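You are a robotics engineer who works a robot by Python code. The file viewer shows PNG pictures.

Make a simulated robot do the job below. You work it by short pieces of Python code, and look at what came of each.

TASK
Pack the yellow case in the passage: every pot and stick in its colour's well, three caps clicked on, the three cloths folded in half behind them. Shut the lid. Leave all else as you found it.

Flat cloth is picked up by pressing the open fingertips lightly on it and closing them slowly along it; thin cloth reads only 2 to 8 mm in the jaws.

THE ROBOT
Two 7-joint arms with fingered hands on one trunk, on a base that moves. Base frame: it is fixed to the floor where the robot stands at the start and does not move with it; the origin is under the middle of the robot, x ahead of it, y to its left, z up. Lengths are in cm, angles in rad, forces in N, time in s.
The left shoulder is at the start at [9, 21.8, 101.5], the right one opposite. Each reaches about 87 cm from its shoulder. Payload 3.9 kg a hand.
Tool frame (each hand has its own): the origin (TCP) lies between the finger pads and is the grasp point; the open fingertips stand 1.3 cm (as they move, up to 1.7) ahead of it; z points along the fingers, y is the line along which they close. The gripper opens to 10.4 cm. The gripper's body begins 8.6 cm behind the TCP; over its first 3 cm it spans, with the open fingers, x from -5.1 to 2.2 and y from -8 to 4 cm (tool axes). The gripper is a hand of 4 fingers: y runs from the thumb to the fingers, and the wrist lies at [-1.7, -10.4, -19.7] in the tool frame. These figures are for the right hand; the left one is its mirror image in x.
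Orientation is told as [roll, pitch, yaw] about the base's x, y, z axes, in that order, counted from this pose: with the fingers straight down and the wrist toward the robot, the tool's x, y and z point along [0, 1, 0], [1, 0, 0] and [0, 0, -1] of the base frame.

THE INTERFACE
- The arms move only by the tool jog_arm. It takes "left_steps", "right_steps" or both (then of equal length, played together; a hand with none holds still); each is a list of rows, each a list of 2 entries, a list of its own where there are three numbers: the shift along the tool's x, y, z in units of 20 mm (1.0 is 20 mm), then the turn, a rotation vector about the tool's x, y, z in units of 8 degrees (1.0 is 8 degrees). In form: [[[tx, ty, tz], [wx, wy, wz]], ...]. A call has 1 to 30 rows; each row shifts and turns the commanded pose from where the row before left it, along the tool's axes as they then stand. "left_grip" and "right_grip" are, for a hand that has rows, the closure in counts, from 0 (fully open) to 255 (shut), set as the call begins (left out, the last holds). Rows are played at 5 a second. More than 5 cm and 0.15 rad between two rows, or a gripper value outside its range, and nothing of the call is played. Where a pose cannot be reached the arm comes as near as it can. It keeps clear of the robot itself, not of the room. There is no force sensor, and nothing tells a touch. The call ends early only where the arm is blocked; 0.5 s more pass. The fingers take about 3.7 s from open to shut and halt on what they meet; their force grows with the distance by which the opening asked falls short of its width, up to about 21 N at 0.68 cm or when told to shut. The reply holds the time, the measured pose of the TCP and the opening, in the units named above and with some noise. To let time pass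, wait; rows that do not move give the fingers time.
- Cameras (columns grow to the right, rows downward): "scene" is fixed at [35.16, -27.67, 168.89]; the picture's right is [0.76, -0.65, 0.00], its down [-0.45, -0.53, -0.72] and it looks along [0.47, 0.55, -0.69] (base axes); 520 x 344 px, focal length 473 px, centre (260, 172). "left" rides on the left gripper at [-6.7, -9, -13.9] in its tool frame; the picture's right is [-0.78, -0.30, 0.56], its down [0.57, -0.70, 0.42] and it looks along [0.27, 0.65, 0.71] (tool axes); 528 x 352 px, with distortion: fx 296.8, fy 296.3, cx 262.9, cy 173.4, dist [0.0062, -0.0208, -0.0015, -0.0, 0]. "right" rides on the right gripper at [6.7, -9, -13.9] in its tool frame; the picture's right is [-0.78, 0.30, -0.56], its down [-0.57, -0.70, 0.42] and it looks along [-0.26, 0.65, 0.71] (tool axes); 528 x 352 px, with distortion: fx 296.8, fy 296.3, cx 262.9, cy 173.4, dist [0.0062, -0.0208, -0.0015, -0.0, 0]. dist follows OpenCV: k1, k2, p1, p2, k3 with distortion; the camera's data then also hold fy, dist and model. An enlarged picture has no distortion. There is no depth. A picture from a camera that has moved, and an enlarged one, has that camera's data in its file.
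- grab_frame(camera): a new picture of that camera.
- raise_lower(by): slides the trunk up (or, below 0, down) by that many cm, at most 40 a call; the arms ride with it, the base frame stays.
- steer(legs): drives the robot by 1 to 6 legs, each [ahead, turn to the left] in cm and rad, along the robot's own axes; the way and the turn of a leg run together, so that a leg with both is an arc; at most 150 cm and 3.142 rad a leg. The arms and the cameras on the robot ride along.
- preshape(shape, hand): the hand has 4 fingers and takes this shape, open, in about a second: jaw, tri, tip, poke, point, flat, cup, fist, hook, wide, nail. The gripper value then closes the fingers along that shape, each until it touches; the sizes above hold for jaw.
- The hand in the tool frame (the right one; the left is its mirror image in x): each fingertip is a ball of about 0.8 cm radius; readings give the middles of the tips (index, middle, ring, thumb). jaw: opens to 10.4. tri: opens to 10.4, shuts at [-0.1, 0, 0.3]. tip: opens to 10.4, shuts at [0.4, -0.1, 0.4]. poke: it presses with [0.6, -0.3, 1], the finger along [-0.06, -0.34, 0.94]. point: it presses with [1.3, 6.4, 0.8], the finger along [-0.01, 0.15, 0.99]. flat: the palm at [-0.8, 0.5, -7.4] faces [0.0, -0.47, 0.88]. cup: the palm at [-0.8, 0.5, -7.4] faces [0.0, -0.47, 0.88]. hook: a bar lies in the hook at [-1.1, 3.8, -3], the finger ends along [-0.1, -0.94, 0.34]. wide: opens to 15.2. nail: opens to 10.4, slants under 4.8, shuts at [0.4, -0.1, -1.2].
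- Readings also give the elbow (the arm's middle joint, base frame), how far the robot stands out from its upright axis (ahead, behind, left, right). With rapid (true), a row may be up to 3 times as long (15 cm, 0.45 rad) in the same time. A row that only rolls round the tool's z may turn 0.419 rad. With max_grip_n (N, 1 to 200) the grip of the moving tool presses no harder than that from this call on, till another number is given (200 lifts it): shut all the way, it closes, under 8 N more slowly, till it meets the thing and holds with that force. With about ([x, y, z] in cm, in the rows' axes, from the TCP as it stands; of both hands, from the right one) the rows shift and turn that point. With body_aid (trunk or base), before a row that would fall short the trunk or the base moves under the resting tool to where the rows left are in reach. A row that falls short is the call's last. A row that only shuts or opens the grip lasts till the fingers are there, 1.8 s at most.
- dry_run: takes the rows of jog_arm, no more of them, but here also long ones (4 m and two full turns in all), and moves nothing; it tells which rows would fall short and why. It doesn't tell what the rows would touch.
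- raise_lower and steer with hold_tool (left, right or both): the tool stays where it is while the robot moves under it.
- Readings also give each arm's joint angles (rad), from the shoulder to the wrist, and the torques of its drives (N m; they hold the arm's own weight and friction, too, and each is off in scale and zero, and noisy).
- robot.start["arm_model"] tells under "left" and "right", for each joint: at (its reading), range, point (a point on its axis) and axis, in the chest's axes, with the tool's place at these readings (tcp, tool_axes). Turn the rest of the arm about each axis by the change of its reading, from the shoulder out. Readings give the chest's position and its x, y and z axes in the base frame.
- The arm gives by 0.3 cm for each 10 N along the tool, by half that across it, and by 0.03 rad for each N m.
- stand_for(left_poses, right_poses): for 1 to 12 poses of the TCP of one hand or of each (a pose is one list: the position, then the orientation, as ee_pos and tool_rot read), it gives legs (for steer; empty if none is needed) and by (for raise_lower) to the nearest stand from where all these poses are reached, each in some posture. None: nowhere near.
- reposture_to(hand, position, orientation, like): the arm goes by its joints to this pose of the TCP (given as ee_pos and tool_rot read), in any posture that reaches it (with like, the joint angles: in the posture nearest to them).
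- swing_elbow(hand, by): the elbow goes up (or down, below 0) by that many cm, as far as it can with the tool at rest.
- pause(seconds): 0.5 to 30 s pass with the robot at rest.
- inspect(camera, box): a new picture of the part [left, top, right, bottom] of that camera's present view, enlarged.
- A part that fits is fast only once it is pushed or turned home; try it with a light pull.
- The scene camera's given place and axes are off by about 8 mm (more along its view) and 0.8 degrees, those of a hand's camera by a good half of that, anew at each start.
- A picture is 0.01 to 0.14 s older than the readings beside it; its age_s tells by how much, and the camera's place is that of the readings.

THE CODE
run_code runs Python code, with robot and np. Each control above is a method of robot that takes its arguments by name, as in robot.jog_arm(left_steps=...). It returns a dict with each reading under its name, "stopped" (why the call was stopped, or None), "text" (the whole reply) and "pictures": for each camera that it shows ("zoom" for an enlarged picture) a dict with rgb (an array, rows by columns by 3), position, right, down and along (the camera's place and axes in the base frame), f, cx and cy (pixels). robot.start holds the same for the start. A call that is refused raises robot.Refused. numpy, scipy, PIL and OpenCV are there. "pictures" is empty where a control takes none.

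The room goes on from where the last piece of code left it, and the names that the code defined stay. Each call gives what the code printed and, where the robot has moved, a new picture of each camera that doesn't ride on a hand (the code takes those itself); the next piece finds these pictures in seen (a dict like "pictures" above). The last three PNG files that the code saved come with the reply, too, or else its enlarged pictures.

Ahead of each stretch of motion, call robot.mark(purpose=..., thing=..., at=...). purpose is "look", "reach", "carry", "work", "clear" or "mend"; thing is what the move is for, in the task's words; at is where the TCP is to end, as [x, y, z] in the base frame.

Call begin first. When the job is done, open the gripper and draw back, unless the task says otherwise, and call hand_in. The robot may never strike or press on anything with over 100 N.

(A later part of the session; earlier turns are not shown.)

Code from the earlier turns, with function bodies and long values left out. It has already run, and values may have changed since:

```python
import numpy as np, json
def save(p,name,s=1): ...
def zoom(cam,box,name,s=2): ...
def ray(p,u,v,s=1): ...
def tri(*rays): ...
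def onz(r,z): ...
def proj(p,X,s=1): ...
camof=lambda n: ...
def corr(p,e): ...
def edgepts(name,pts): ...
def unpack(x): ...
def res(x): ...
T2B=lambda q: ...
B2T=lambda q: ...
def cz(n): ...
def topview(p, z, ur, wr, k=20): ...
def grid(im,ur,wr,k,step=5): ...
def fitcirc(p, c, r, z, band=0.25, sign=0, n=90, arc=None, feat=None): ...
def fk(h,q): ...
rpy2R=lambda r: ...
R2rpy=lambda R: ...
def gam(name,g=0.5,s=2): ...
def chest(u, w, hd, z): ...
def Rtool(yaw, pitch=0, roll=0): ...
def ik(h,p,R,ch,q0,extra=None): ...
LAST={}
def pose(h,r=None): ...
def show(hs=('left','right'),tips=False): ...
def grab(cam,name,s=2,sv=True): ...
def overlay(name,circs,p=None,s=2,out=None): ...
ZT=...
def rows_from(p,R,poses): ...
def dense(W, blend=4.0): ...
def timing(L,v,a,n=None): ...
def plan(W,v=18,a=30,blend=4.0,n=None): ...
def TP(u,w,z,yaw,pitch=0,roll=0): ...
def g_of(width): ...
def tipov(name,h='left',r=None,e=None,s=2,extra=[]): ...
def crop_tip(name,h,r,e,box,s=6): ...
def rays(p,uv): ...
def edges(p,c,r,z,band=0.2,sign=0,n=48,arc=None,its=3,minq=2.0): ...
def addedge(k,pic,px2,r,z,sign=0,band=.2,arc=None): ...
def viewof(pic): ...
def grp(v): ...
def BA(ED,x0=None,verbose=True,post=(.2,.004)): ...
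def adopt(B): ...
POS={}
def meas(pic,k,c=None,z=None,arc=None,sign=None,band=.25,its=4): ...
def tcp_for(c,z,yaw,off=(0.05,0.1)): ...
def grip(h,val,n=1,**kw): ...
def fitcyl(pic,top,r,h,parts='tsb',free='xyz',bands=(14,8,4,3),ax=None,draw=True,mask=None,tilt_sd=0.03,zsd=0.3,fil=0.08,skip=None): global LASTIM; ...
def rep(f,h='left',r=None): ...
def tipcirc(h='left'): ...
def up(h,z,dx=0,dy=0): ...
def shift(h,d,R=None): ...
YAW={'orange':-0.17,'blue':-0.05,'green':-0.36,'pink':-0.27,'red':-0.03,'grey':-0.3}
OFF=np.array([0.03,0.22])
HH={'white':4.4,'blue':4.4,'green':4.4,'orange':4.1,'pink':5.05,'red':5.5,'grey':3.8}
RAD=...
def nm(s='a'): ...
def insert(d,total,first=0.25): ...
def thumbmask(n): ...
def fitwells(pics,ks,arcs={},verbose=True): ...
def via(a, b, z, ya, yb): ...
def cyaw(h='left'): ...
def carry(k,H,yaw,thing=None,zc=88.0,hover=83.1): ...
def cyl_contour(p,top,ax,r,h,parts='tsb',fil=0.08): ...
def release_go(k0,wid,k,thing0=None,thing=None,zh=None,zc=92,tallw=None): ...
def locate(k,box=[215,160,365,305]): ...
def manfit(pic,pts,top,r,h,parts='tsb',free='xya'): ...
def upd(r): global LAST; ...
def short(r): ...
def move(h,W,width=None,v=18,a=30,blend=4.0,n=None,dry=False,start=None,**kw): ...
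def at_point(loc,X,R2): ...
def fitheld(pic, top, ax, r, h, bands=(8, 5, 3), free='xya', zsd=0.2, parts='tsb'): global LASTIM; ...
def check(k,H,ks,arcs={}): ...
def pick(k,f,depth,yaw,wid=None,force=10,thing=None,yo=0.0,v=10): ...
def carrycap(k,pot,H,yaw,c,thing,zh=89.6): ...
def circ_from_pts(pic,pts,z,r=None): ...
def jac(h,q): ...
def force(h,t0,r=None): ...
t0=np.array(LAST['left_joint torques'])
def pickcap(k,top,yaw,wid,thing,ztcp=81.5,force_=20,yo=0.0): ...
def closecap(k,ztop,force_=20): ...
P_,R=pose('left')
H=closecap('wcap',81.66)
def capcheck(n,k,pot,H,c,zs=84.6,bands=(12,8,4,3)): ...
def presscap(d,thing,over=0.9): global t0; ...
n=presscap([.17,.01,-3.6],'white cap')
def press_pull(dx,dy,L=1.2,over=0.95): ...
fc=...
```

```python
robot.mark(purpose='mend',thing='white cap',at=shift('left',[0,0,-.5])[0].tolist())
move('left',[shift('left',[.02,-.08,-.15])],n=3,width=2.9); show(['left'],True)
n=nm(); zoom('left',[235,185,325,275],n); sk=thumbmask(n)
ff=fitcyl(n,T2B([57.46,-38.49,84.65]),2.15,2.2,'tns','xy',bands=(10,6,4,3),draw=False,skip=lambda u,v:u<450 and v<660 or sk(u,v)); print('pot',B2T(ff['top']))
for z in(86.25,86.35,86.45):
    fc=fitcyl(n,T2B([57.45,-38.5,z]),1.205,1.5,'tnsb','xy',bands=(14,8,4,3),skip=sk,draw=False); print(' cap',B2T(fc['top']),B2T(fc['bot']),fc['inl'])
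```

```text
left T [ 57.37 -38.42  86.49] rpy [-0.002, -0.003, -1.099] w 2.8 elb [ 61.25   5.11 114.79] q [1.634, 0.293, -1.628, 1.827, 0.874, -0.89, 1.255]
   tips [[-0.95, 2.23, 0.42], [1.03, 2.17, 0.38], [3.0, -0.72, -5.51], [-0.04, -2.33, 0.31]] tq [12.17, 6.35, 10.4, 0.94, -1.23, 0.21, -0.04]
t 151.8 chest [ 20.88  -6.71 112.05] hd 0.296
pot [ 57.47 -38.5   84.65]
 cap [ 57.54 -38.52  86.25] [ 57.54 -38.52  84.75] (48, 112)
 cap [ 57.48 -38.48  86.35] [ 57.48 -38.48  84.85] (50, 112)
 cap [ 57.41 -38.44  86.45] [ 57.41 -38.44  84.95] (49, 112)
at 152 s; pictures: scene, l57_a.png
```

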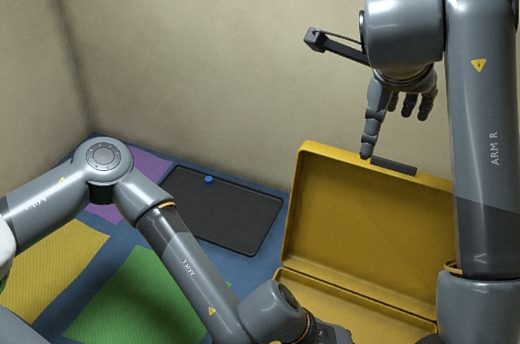

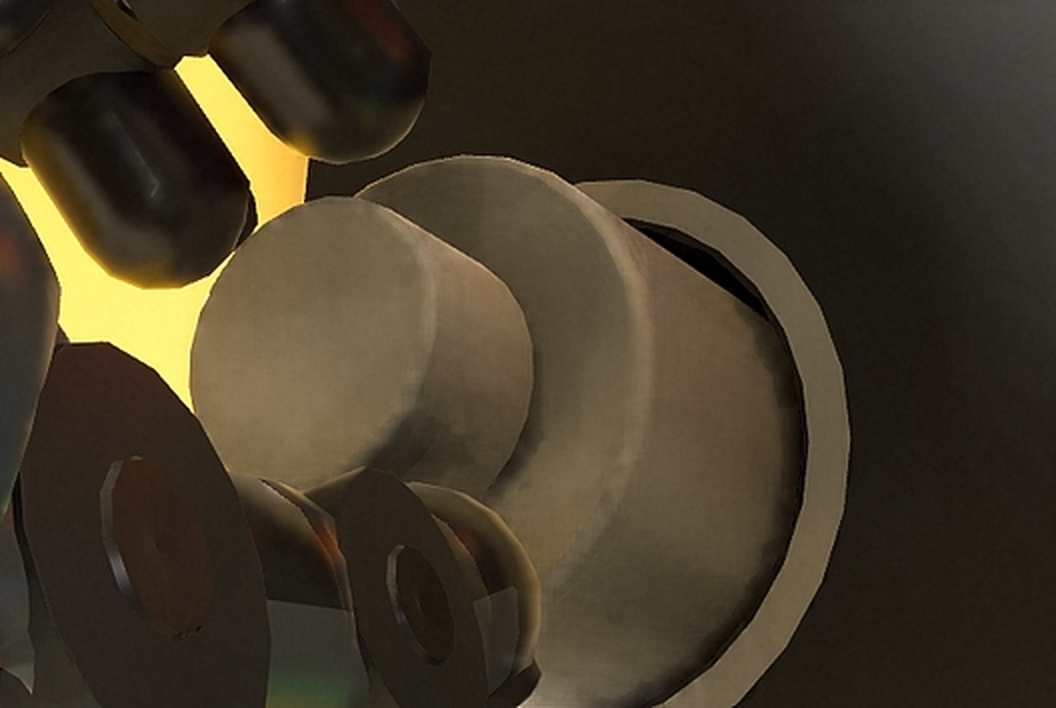

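```python
def capz(n,k,pot,c,zs=84.65,draw=True):
    sk=thumbmask(n); p=cz(n)
    ff=fitcyl(n,T2B([*c,zs]),RAD[pot],2.2,'tns','xy',bands=(10,6,4,3),draw=False,skip=lambda u,v:u<450 and v<660 or sk(u,v)); pc=B2T(ff['top'])
    best=None
    for z0 in(86.15,86.35,86.6,86.9):
        fc=fitcyl(n,T2B([pc[0],pc[1],z0]),RAD[k],1.5,'tnsb','xy',bands=(12,8,4,3),skip=sk,draw=False)
        if best is None or fc['inl'][0]>best['inl'][0]: best=fc
    cam=B2T(p['position']); m=B2T((best['top']+best['bot'])/2); dd=m-cam; t=((pc[:2]-cam[:2])@dd[:2])/(dd[:2]@dd[:2]); q=cam+t*dd
    print('pot',pc,ff['inl'],'cap mid if concentric',q,'gap %.2f'%(q[2]-.75-zs),best['inl'])
t0=np.array(LAST['left_joint torques'])
grip('left',255,max_grip_n=21); show(['left'],True)
z0=pose('left')[0][2]
move('left',[shift('left',[0,0,-1.3])],v=2.5,a=10); show(['left'],True); print('went',z0-pose('left')[0][2],'F',force('left',t0))
n=nm(); zoom('left',[235,185,325,275],n); capz(n,'wcap','white',[57.47,-38.5])
```

```text
left T [ 57.38 -38.4   86.49] rpy [-0.002, -0.002, -1.099] w 1.46 elb [ 61.25   5.11 114.79] q [1.634, 0.293, -1.628, 1.827, 0.874, -0.89, 1.255]
   tips [[-0.8, 1.48, 0.39], [1.09, 1.49, 0.38], [2.99, -0.65, -5.97], [0.1, -1.71, 0.23]] tq [12.51, 5.52, 10.05, 0.64, -1.26, 0.24, 0.0]
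t 153.3 chest [ 20.89  -6.7  112.06] hd 0.296
left T [ 57.32 -38.48  86.1 ] rpy [-0.002, -0.014, -1.101] w 1.44 elb [ 61.19   5.01 114.18] q [1.618, 0.284, -1.635, 1.819, 0.848, -0.885, 1.26]
   tips [[-0.75, 1.46, 0.43], [1.12, 1.43, 0.34], [2.98, -0.49, -6.38], [0.1, -1.71, 0.23]] tq [7.14, 2.83, 1.71, 0.4, 0.45, -0.2, -0.09]
t 154.4 chest [ 20.74  -6.57 112.08] hd 0.296
went 0.39000000000000057 F [-1.57  6.54 21.33]
pot [ 57.44 -38.48  84.65] (27, 82) cap mid if concentric [ 57.43 -38.51  85.49] gap 0.09 (50, 112)
at 154 s; pictures: scene, l58_a.png
```

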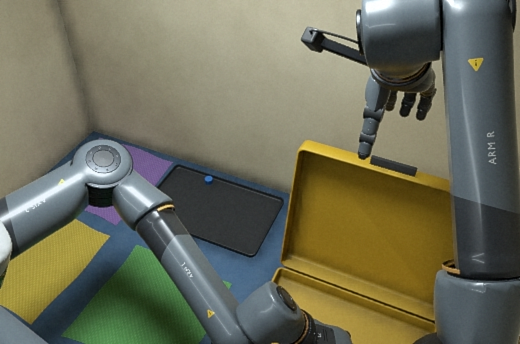

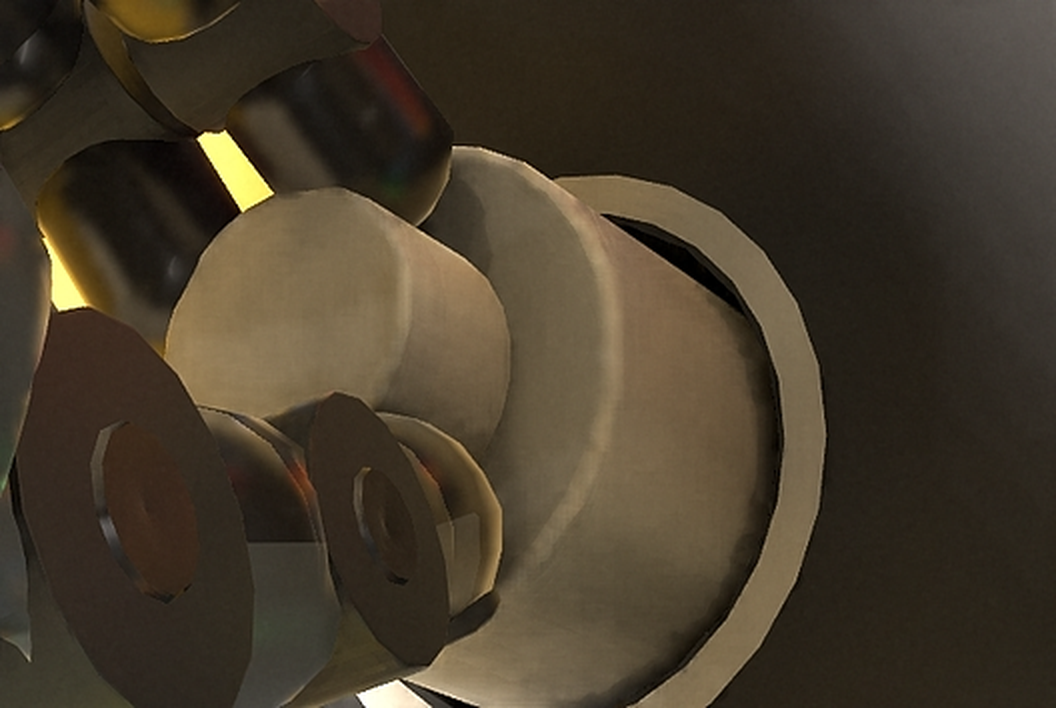

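```python
robot.mark(purpose='work',thing='white cap',at=shift('left',[0,0,.5])[0].tolist())
move('left',[shift('left',[0,0,1.5])],v=3,a=10); show(['left'],True); print('F',force('left',t0))
n=nm(); zoom('left',[235,185,325,275],n); capz(n,'wcap','white',[57.47,-38.5])
```

```text
left T [ 57.4  -38.49  86.66] rpy [-0.002, -0.002, -1.099] w 1.3 elb [ 61.24   5.1  114.7 ] q [1.628, 0.291, -1.621, 1.827, 0.878, -0.897, 1.248]
   tips [[-0.78, 1.45, 0.48], [1.12, 1.43, 0.34], [2.98, -0.49, -6.38], [-0.12, -1.69, 0.3]] tq [12.76, 6.04, 10.52, 0.92, -1.26, 0.28, -0.03]
t 155.8 chest [ 20.9   -6.72 112.08] hd 0.296
F [ 0.21  0.23 -0.48]
pot [ 57.7  -38.72  84.65] (25, 82) cap mid if concentric [ 57.71 -38.71  85.56] gap 0.16 (41, 112)
at 156 s; pictures: scene, l59_a.png
```

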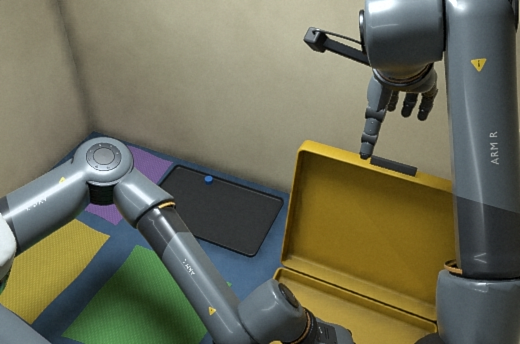

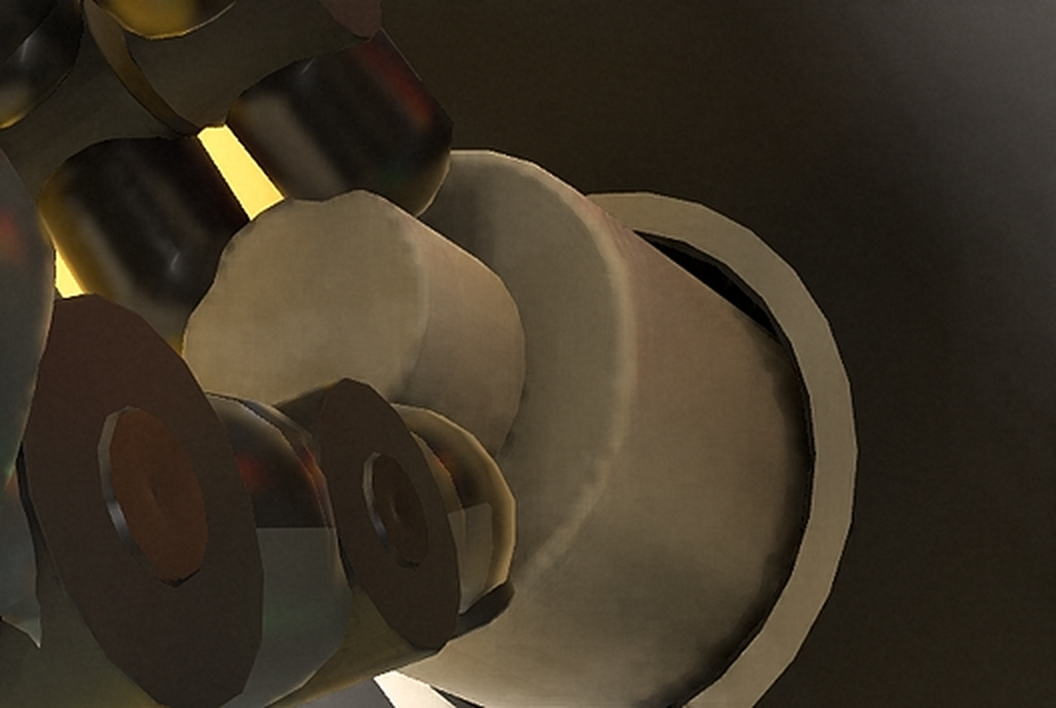

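```python
move('left',[shift('left',[0,0,-.38])],v=3,a=10); show(['left'])
RAD['bcap']=1.02; HH['bcap']=1.5; ZT['bcap']=81.66; POS['bcap']=np.array([96.14,6.59])-OFF; YAW['bcap']=-0.03
f=release_go('wcap',3.2,'bcap',thing0='white cap',thing='blue cap',zh=86.5,zc=91)
n=nm(); zoom('left',[250,205,338,293],n); grab('left',n[:-2],sv=False)
```

```text
left T [ 57.37 -38.43  86.35] rpy [-0.002, -0.004, -1.099] w 1.32 elb [ 61.23   5.11 114.51] q [1.623, 0.29, -1.625, 1.826, 0.869, -0.895, 1.25]
t 156.4 chest [ 20.89  -6.7  112.09] hd 0.296
left T [96.19  6.43 86.68] rpy [0.005, -0.002, -0.034] w 3.18 elb [ 58.25  28.07 115.9 ] q [1.433, 1.084, -1.676, 1.532, 1.054, -0.808, 1.196]
t 162.8 chest [ 20.78  -6.72 112.06] hd 0.296
top T [96.08  6.58 81.78] bot T [96.08  6.58 80.25] ax [0.0, -0.0, 1.0] r 1.020 h 1.532 (110, 112) | tool top [ 0.12 -0.12  4.9 ] bot [ 0.11 -0.12  6.43]
top T [96.13  6.61 81.69] bot T [96.13  6.61 80.15] ax [0.0, -0.0, 1.0] r 1.025 h 1.537 (110, 112) | tool top [ 0.16 -0.07  4.99] bot [ 0.15 -0.07  6.53]
at 163 s; pictures: scene, l60_a.png, l61_a_f.png, l62_a.png
```

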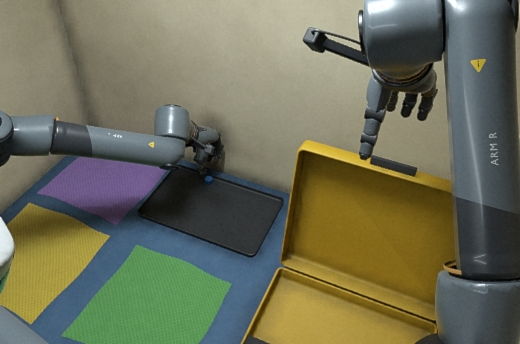

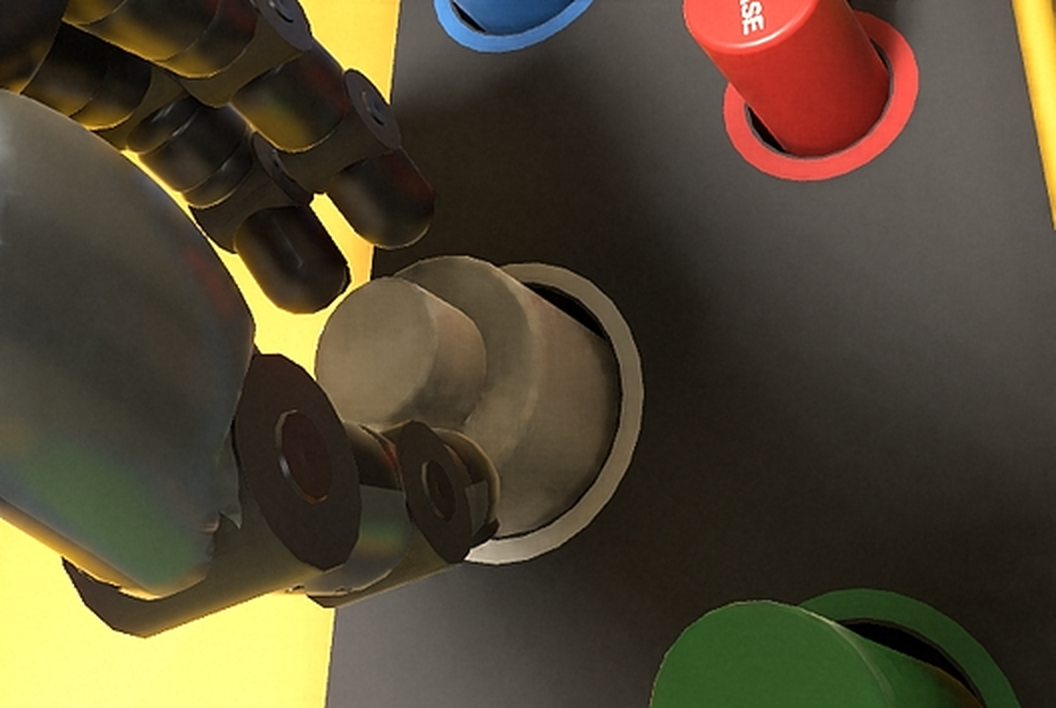

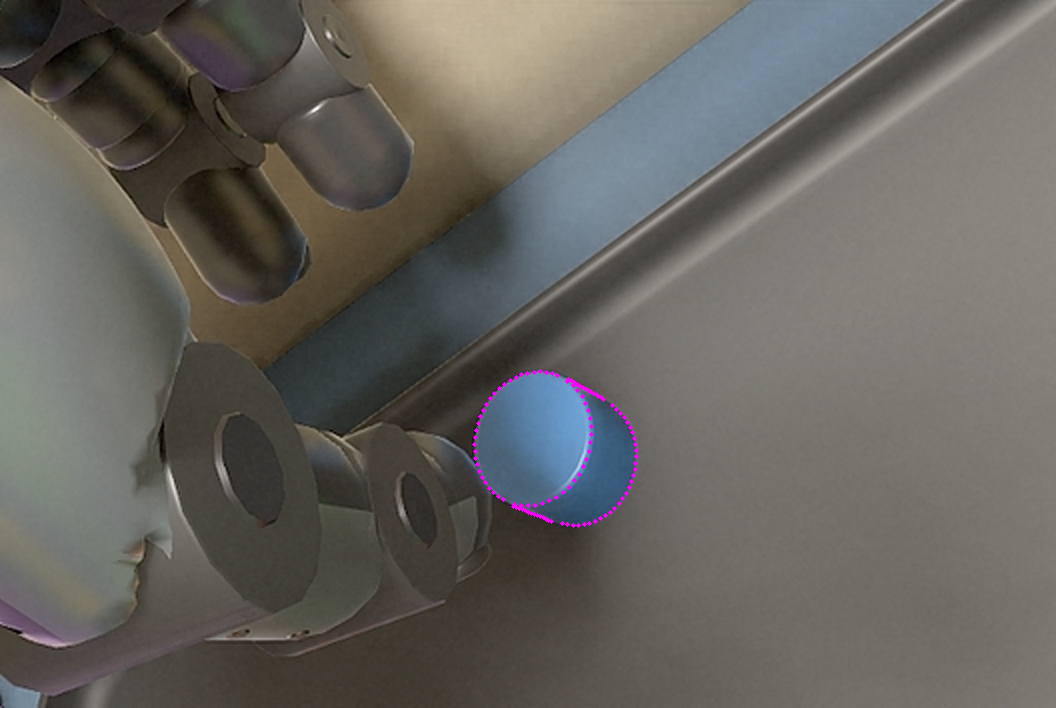

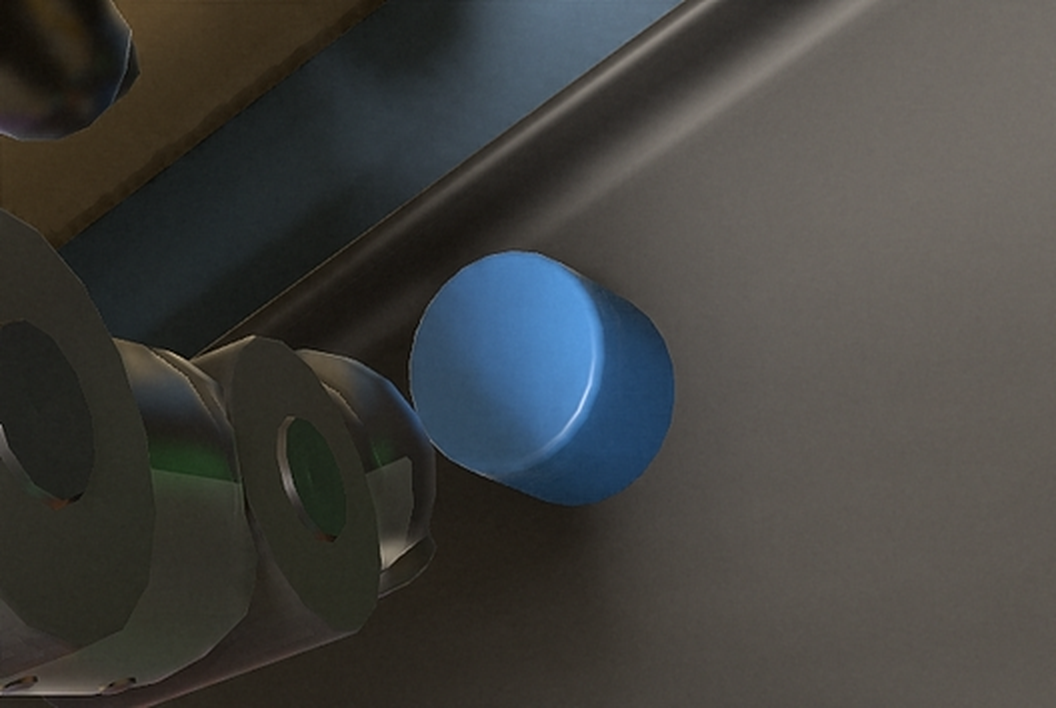

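```python
show(['left'],True)
r=robot.grab_frame(camera='scene')
zoom('scene',[170,115,250,195],'s3')
p=cz('l62_a')
for name,a in [('sil',(440,179)),('sil',(683,0)),('hl top',(600,70)),('fillet hl',(650,150)),('floor',(680,165))]:
    print(name,[np.round(B2T(onz(ray(p,*a,2),z))[0],2) for z in(80.15,80.6,81.0)])
# side rim (right) and near rim from earlier views
for pic,a in [('l20_a',(900,170)),('l20_a',(1050,268)),('l42',(1050,292)),('l42',(900,222)),('l3',(760,315)),('l_a',(900,37)),('l2_a',(950,75))]:
    print(pic,[np.round(B2T(onz(ray(cz(pic),*a,2),z))[1],2) for z in(80.6,81.0,81.4)])
```

```text
left T [96.19  6.43 86.68] rpy [0.005, -0.002, -0.034] w 3.18 elb [ 58.25  28.07 115.9 ] q [1.433, 1.084, -1.676, 1.532, 1.054, -0.808, 1.196]
   tips [[-0.93, 2.4, 0.4], [1.08, 2.18, 0.36], [3.0, -0.69, -5.37], [-0.05, -2.5, 0.36]] tq [15.36, 7.85, 8.9, -1.99, -1.45, 0.48, 0.05]
t 162.8 chest [ 20.78  -6.72 112.06] hd 0.296
sil [np.float64(98.98), np.float64(98.7), np.float64(98.46)]
sil [np.float64(99.03), np.float64(98.75), np.float64(98.5)]
hl top [np.float64(98.93), np.float64(98.65), np.float64(98.41)]
fillet hl [np.float64(97.86), np.float64(97.6), np.float64(97.38)]
floor [np.float64(97.53), np.float64(97.29), np.float64(97.07)]
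l20_a [np.float64(-14.61), np.float64(-14.55), np.float64(-14.49)]
l20_a [np.float64(-14.57), np.float64(-14.51), np.float64(-14.45)]
l42 [np.float64(-14.79), np.float64(-14.6), np.float64(-14.41)]
l42 [np.float64(-14.76), np.float64(-14.57), np.float64(-14.38)]
l3 [np.float64(-15.03), np.float64(-14.92), np.float64(-14.81)]
l_a [np.float64(-14.79), np.float64(-14.68), np.float64(-14.58)]
l2_a [np.float64(-14.99), np.float64(-14.87), np.float64(-14.75)]
at 163 s; pictures: s3.png
```

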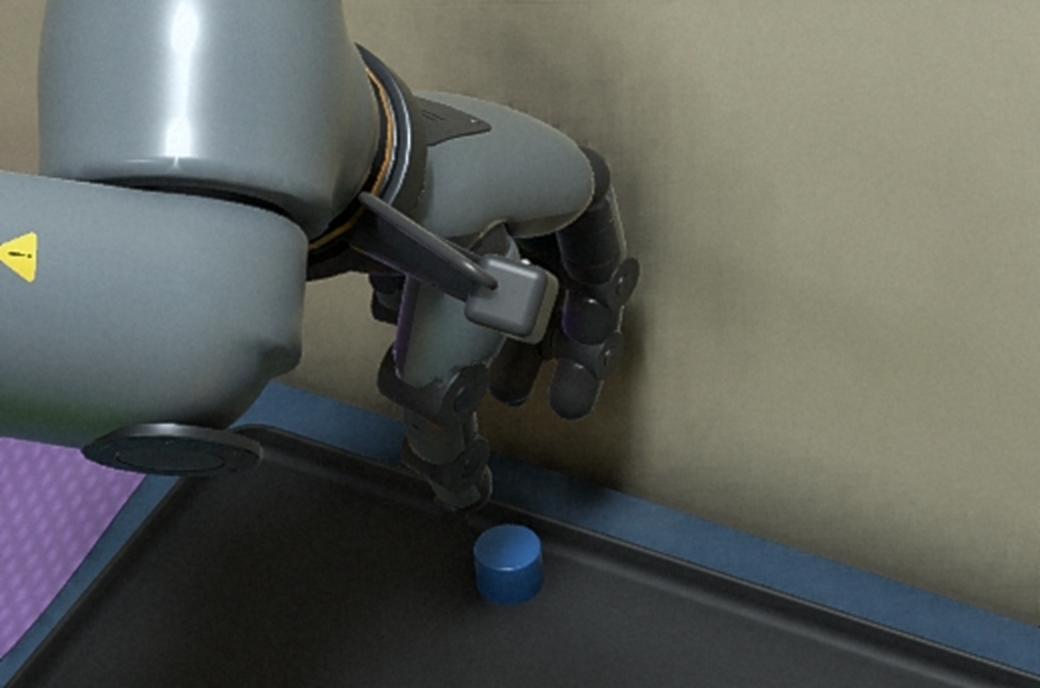

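```python
Rp=Rtool(-0.03,-0.10)
W=[(T2B([95.75,6.55,85.6]),Rp),(T2B([95.75,6.55,81.82]),Rp)]
robot.mark(purpose='reach',thing='blue cap',at=W[-1][0].tolist())
move('left',W,v=6,blend=.7,width=2.55); show(['left'],True)
n=nm(); zoom('left',[215,170,325,280],n)
ff=fitcyl(n,T2B([96.12,6.6,81.68]),1.025,1.52,'tnsb','xy',bands=(14,8,4,3),skip=thumbmask(n),draw=False);rep(ff)
```

```text
left T [95.92  6.55 82.17] rpy [-0.005, -0.1, -0.024] w 2.44 elb [ 57.85  28.84 113.21] q [1.319, 1.08, -1.702, 1.55, 0.745, -0.716, 1.442]
   tips [[-0.91, 2.03, 0.41], [1.11, 1.99, 0.39], [3.0, -0.69, -5.37], [-0.02, -2.16, 0.26]] tq [11.98, 6.92, 6.64, 0.09, -0.48, -0.03, -0.08]
t 164.6 chest [ 20.75  -6.74 112.06] hd 0.296
top T [96.06  6.59 81.68] bot T [96.06  6.59 80.16] ax [-0.0, -0.0, 1.0] r 1.025 h 1.520 (53, 112) | tool top [0.05 0.09 0.5 ] bot [ 0.06 -0.06  2.01]
at 165 s; pictures: scene, l63_a.png
```

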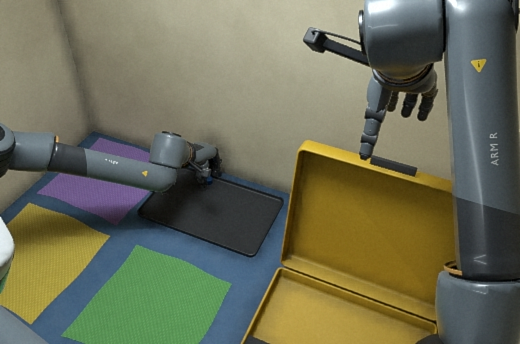

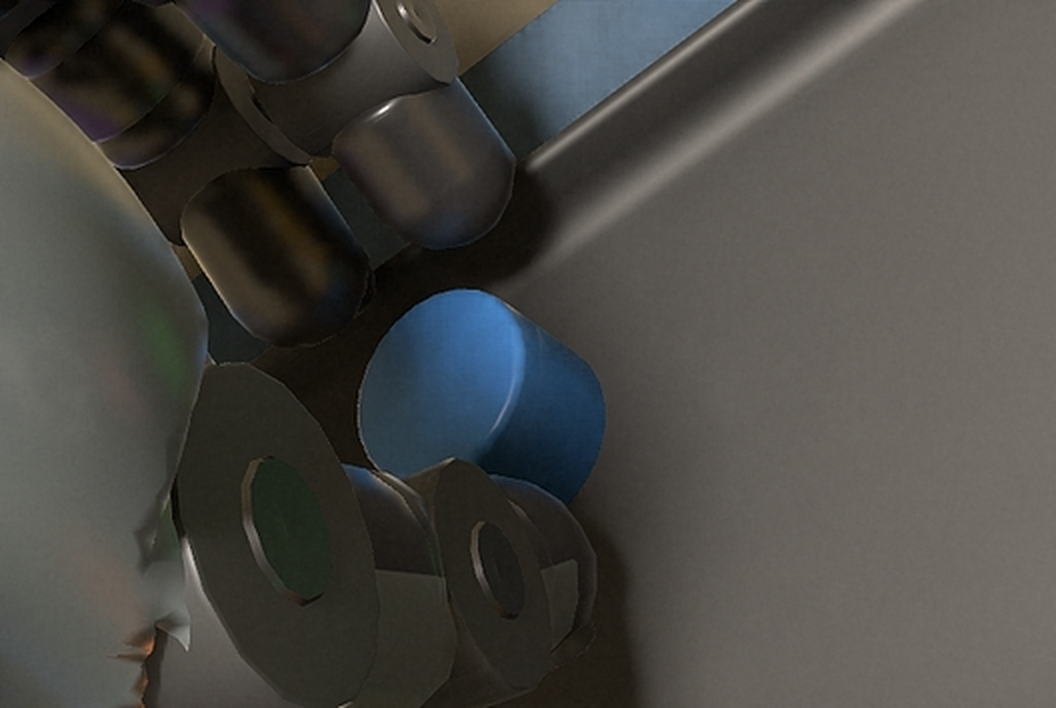

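```python
move('left',[shift('left',[-.35,-.05,.42]),shift('left',[-.85,-.1,.15])],v=1.5,a=10,blend=.2); show(['left'],True)
n=nm(); zoom('left',[215,170,325,280],n)
P_,R=pose('left'); q=P_+R@[0.05,.5,0]; q[2]=81.68
ff=fitcyl(n,q,1.025,1.52,'tnsb','xya',bands=(14,8,4,3),skip=thumbmask(n),tilt_sd=.1);rep(ff)
```

```text
left T [95.02  6.5  81.9 ] rpy [-0.003, -0.093, -0.024] w 2.4 elb [ 57.53  29.32 113.2 ] q [1.312, 1.098, -1.698, 1.59, 0.73, -0.735, 1.457]
   tips [[-0.96, 2.11, 0.36], [1.11, 1.99, 0.39], [3.0, -0.69, -5.37], [-0.02, -2.16, 0.26]] tq [15.6, 6.81, 9.4, -0.52, -1.08, 0.19, -0.04]
t 166.1 chest [ 20.89  -6.7  112.03] hd 0.296
top T [95.72  6.55 81.68] bot T [95.7   6.58 80.16] ax [0.017, -0.016, 1.0] r 1.025 h 1.520 (67, 112) | tool top [0.07 0.68 0.28] bot [0.1  0.51 1.79]
at 166 s; pictures: scene, l64_a.png, l64_a_f.png
```

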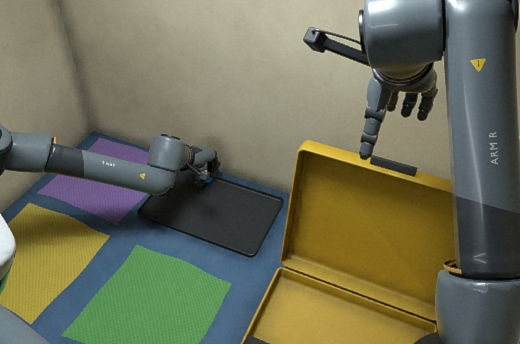

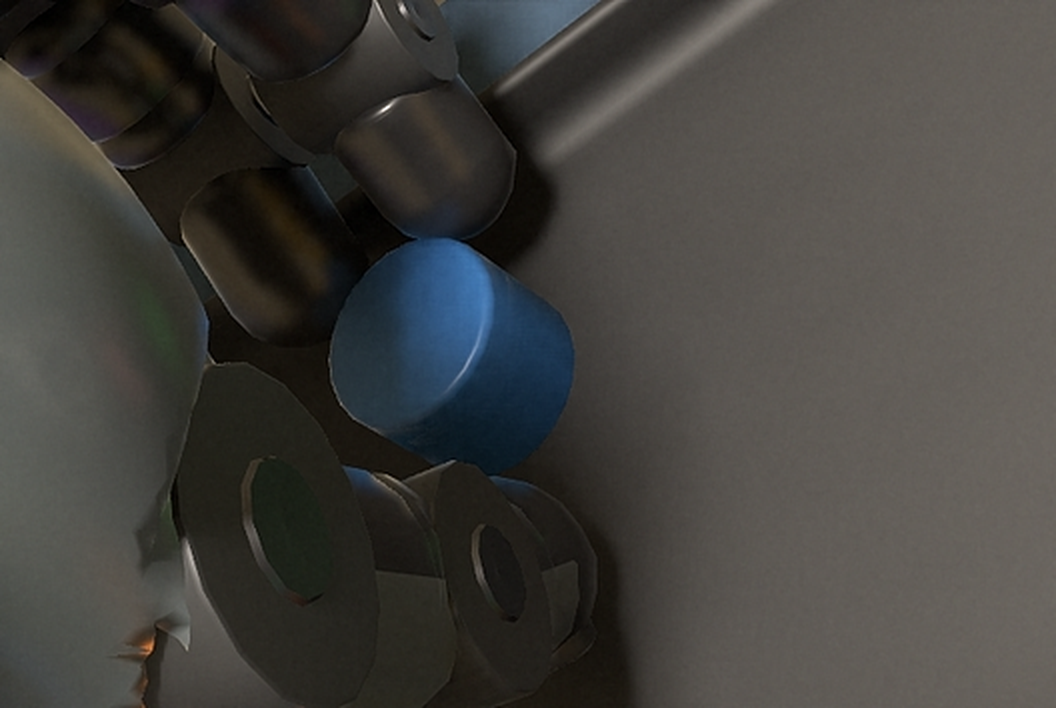

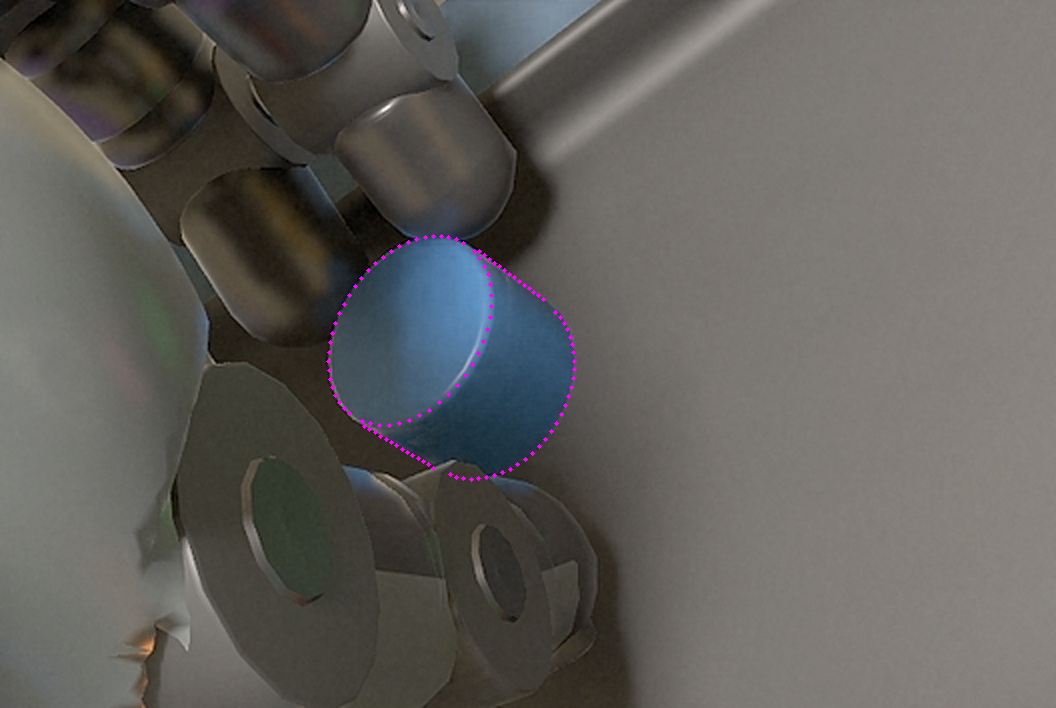

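```python
move('left',[(T2B([95.15,6.52,81.74]),Rtool(-0.03,-0.01))],n=3); show(['left'],True)
RAD['bcap']=1.025
H=closecap('bcap',81.68)
```

```text
left T [95.16  6.5  81.82] rpy [0.002, -0.014, -0.031] w 2.38 elb [ 58.26  28.29 113.8 ] q [1.353, 1.066, -1.709, 1.539, 0.909, -0.745, 1.321]
   tips [[-0.96, 2.11, 0.36], [1.11, 1.96, 0.33], [3.0, -0.69, -5.37], [-0.02, -2.16, 0.26]] tq [14.71, 6.68, 8.63, -0.18, -1.09, 0.14, 0.04]
t 167.1 chest [ 20.86  -6.7  112.04] hd 0.296
left T [95.15  6.5  81.7 ] rpy [0.002, -0.012, -0.031] w 1.06 elb [ 58.27  28.28 113.69] q [1.353, 1.065, -1.709, 1.538, 0.909, -0.745, 1.319]
   tips [[-0.8, 1.33, 0.38], [1.08, 1.42, 0.38], [2.96, -0.78, -5.87], [0.01, -1.39, 0.32]] tq [16.0, 7.2, 9.26, -0.47, -1.16, 0.26, -0.01]
t 168.4 chest [ 20.89  -6.69 112.04] hd 0.296
top T [95.45  6.75 81.68] bot T [95.43  6.76 80.18] ax [0.015, -0.01, 1.0] r 1.025 h 1.500 (48, 112) | tool top [0.25 0.29 0.02] bot [0.27 0.25 1.52]
at 168 s; pictures: scene, l65_a_f.png
```

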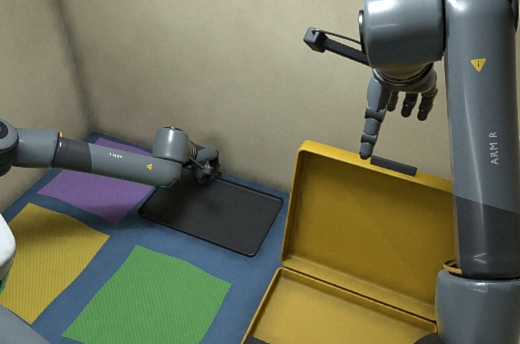

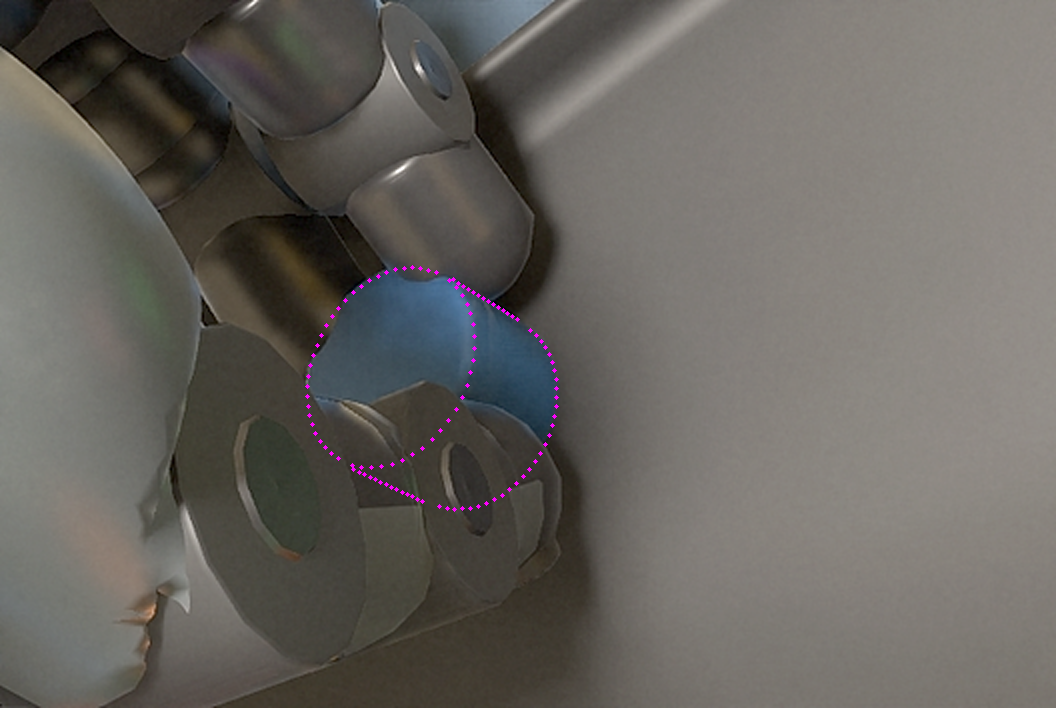

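```python
n=carrycap('bcap','blue',H,-1.18,[57.5,-48.52],'blue cap',zh=89.4)
d,fc,ff=capcheck(n,'bcap','blue',H,[57.5,-48.52],zs=84.68)
```

```text
left T [ 56.97 -48.35  89.44] rpy [0.0, -0.002, -1.183] w 1.04 elb [ 57.05  -3.41 115.48] q [1.747, -0.01, -1.543, 1.403, 1.143, -0.834, 0.986]
   tips [[-0.8, 1.33, 0.38], [1.08, 1.42, 0.38], [2.97, -0.52, -6.45], [0.01, -1.39, 0.32]] tq [11.62, 7.69, 9.6, -0.36, -1.31, 0.52, 0.02]
t 173.7 chest [ 20.89  -6.74 112.1 ] hd 0.296
top T [ 57.28 -48.5   89.42] bot T [ 57.21 -48.47  87.92] ax [0.047, -0.017, 0.999] r 1.025 h 1.500 (43, 112) | tool top [0.23 0.25 0.02] bot [0.17 0.2  1.52]
top T [ 57.47 -48.58  84.68] bot T [ 57.47 -48.58  82.48] ax [-0.0, -0.0, 1.0] r 1.850 h 2.200 (46, 82) | tool top [0.37 0.39 4.76] bot [0.37 0.38 6.96]
top T [ 57.43 -48.55  84.76] bot T [ 57.43 -48.55  82.56] ax [-0.0, 0.0, 1.0] r 1.850 h 2.200 (46, 82) | tool top [0.35 0.35 4.68] bot [0.35 0.35 6.88]
ring [ 57.57 -48.6 ] 2.422419182951335 47
delta [ 0.26 -0.1  -3.24]
at 174 s; pictures: scene, l66_a.png, l66_a_f.png
```

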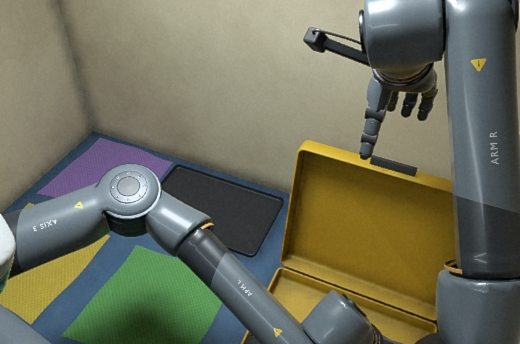

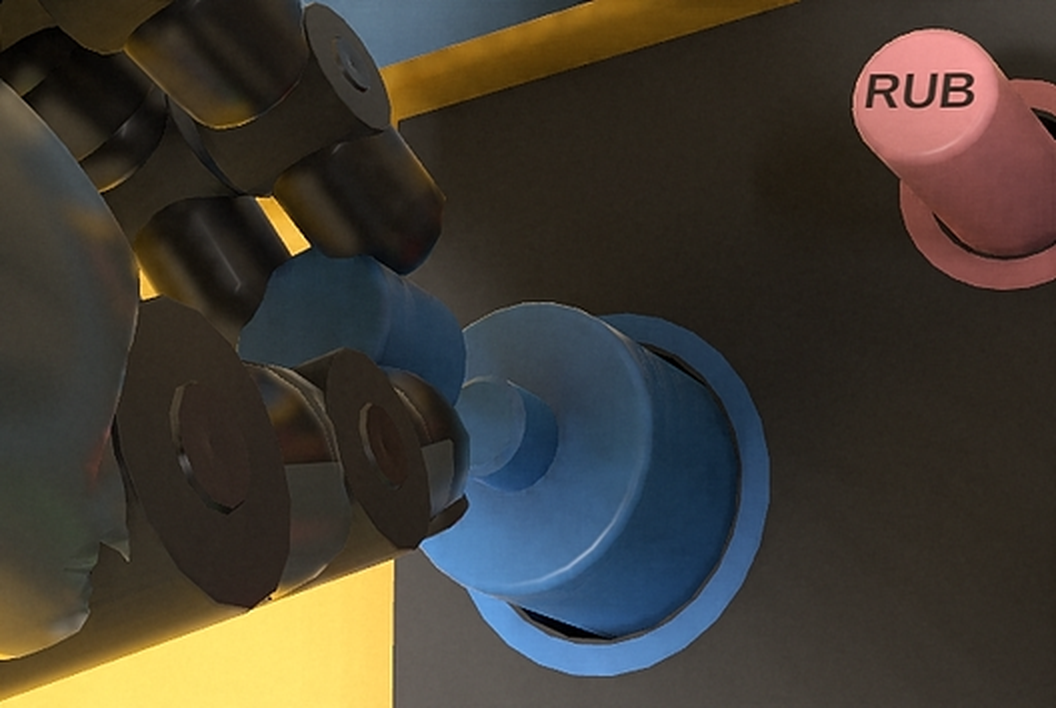

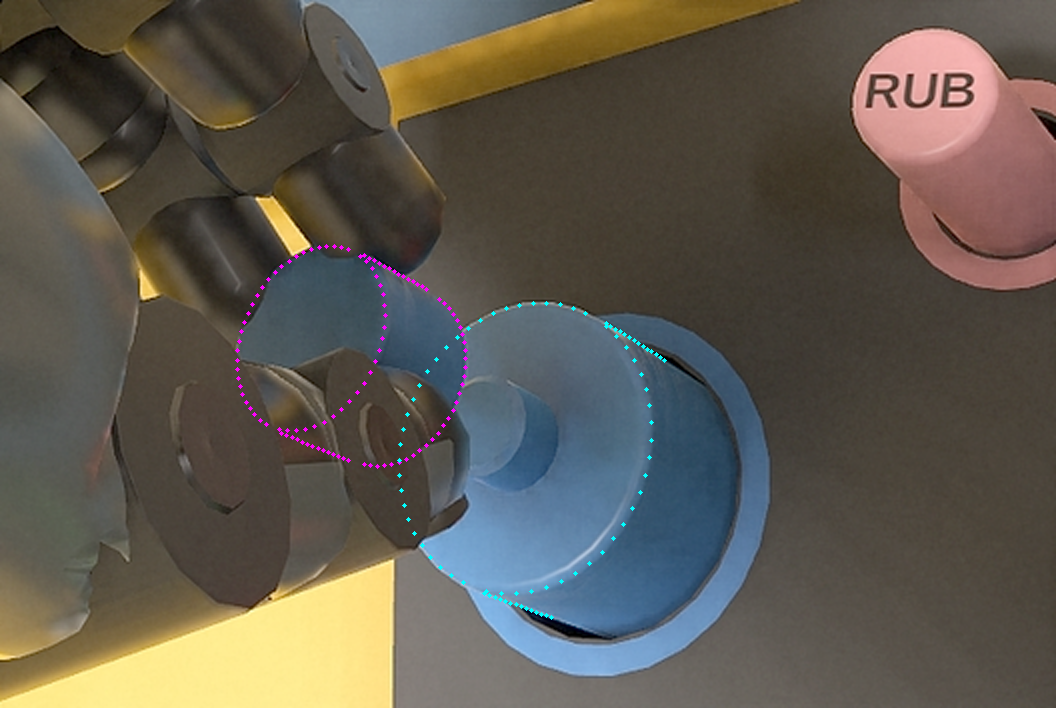

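```python
P_,R=pose('left'); H['top']=R.T@(fc['top']-P_)
n=presscap([.21,-.08,-3.15],'blue cap')
d,fc,ff=capcheck(n,'bcap','blue',H,[57.46,-48.57],zs=84.7,bands=(8,5,3))
```

```text
left T [ 57.22 -48.41  87.49] rpy [0.0, -0.002, -1.183] w 1.04 elb [ 56.95  -3.61 114.4 ] q [1.716, -0.031, -1.571, 1.375, 1.112, -0.81, 0.991]
   tips [[-0.8, 1.33, 0.38], [1.08, 1.42, 0.38], [2.97, -0.52, -6.45], [0.01, -1.39, 0.32]] tq [11.87, 6.9, 9.43, -0.33, -1.3, 0.5, 0.01]
t 174.6 chest [ 20.89  -6.75 112.1 ] hd 0.296
top T [ 57.55 -48.58  87.47] bot T [ 57.45 -48.5   85.97] ax [0.063, -0.052, 0.997] r 1.025 h 1.500 (42, 112) | tool top [0.24 0.28 0.02] bot [0.18 0.17 1.52]
top T [ 57.46 -48.55  84.7 ] bot T [ 57.46 -48.55  82.5 ] ax [-0.0, -0.0, 1.0] r 1.850 h 2.200 (31, 82) | tool top [0.16 0.21 2.79] bot [0.16 0.21 4.99]
top T [ 57.36 -48.47  84.9 ] bot T [ 57.36 -48.47  82.7 ] ax [-0.0, -0.0, 1.0] r 1.850 h 2.200 (35, 82) | tool top [0.1  0.11 2.59] bot [0.1  0.1  4.79]
ring [ 57.57 -48.59] 2.4150024219065456 33
delta [ 0.   -0.04 -1.27]
at 175 s; pictures: scene, l67_a.png, l67_a_f.png
```

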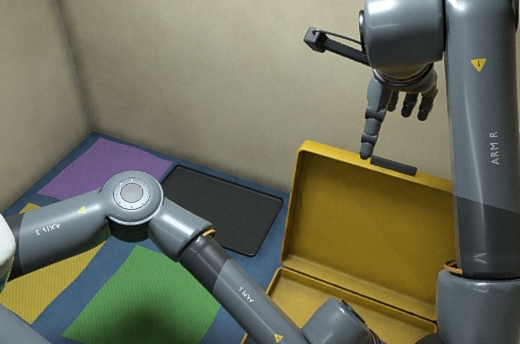

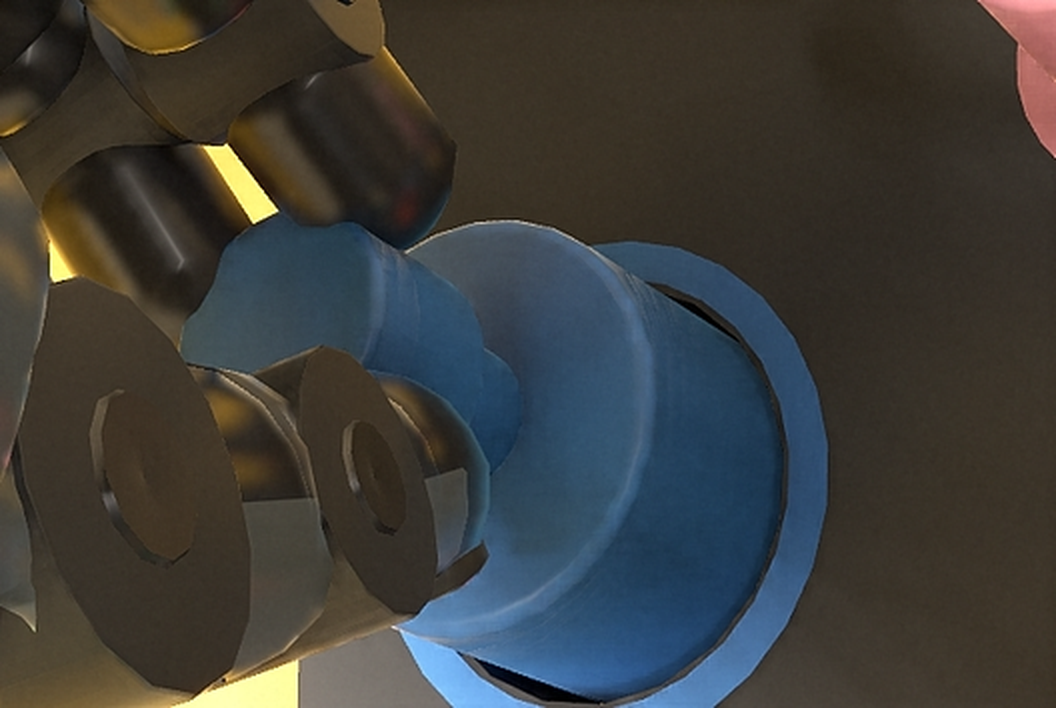

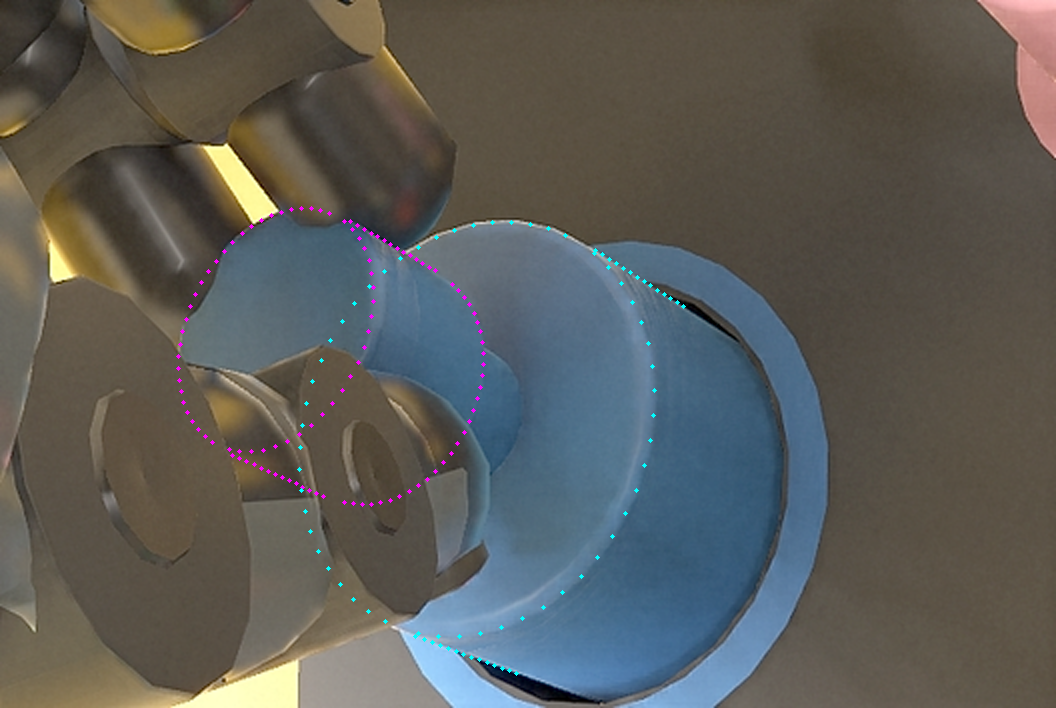

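```python
z0=pose('left')[0][2]
move('left',[shift('left',[-.04,0,-2.25])],v=2.5,a=10); show(['left'],True); print('went',z0-pose('left')[0][2],'F',force('left',t0))
n=nm(); zoom('left',[235,185,325,275],n); capz(n,'bcap','blue',[57.46,-48.55],zs=84.7)
```

```text
left T [ 57.15 -48.45  86.15] rpy [0.0, -0.01, -1.181] w 1.1 elb [ 56.8   -3.98 113.81] q [1.703, -0.049, -1.607, 1.356, 1.086, -0.775, 1.018]
   tips [[-0.79, 1.23, 0.41], [1.1, 1.34, 0.29], [2.97, -0.52, -6.45], [0.01, -1.39, 0.32]] tq [7.17, 3.74, 2.61, 0.52, 0.21, -0.29, -0.16]
t 176.0 chest [ 20.75  -6.56 112.13] hd 0.296
went 1.3399999999999892 F [-0.7   2.68 17.  ]
pot [ 57.46 -48.58  84.7 ] (23, 82) cap mid if concentric [ 57.46 -48.58  85.54] gap 0.09 (47, 112)
at 176 s; pictures: scene, l68_a.png
```

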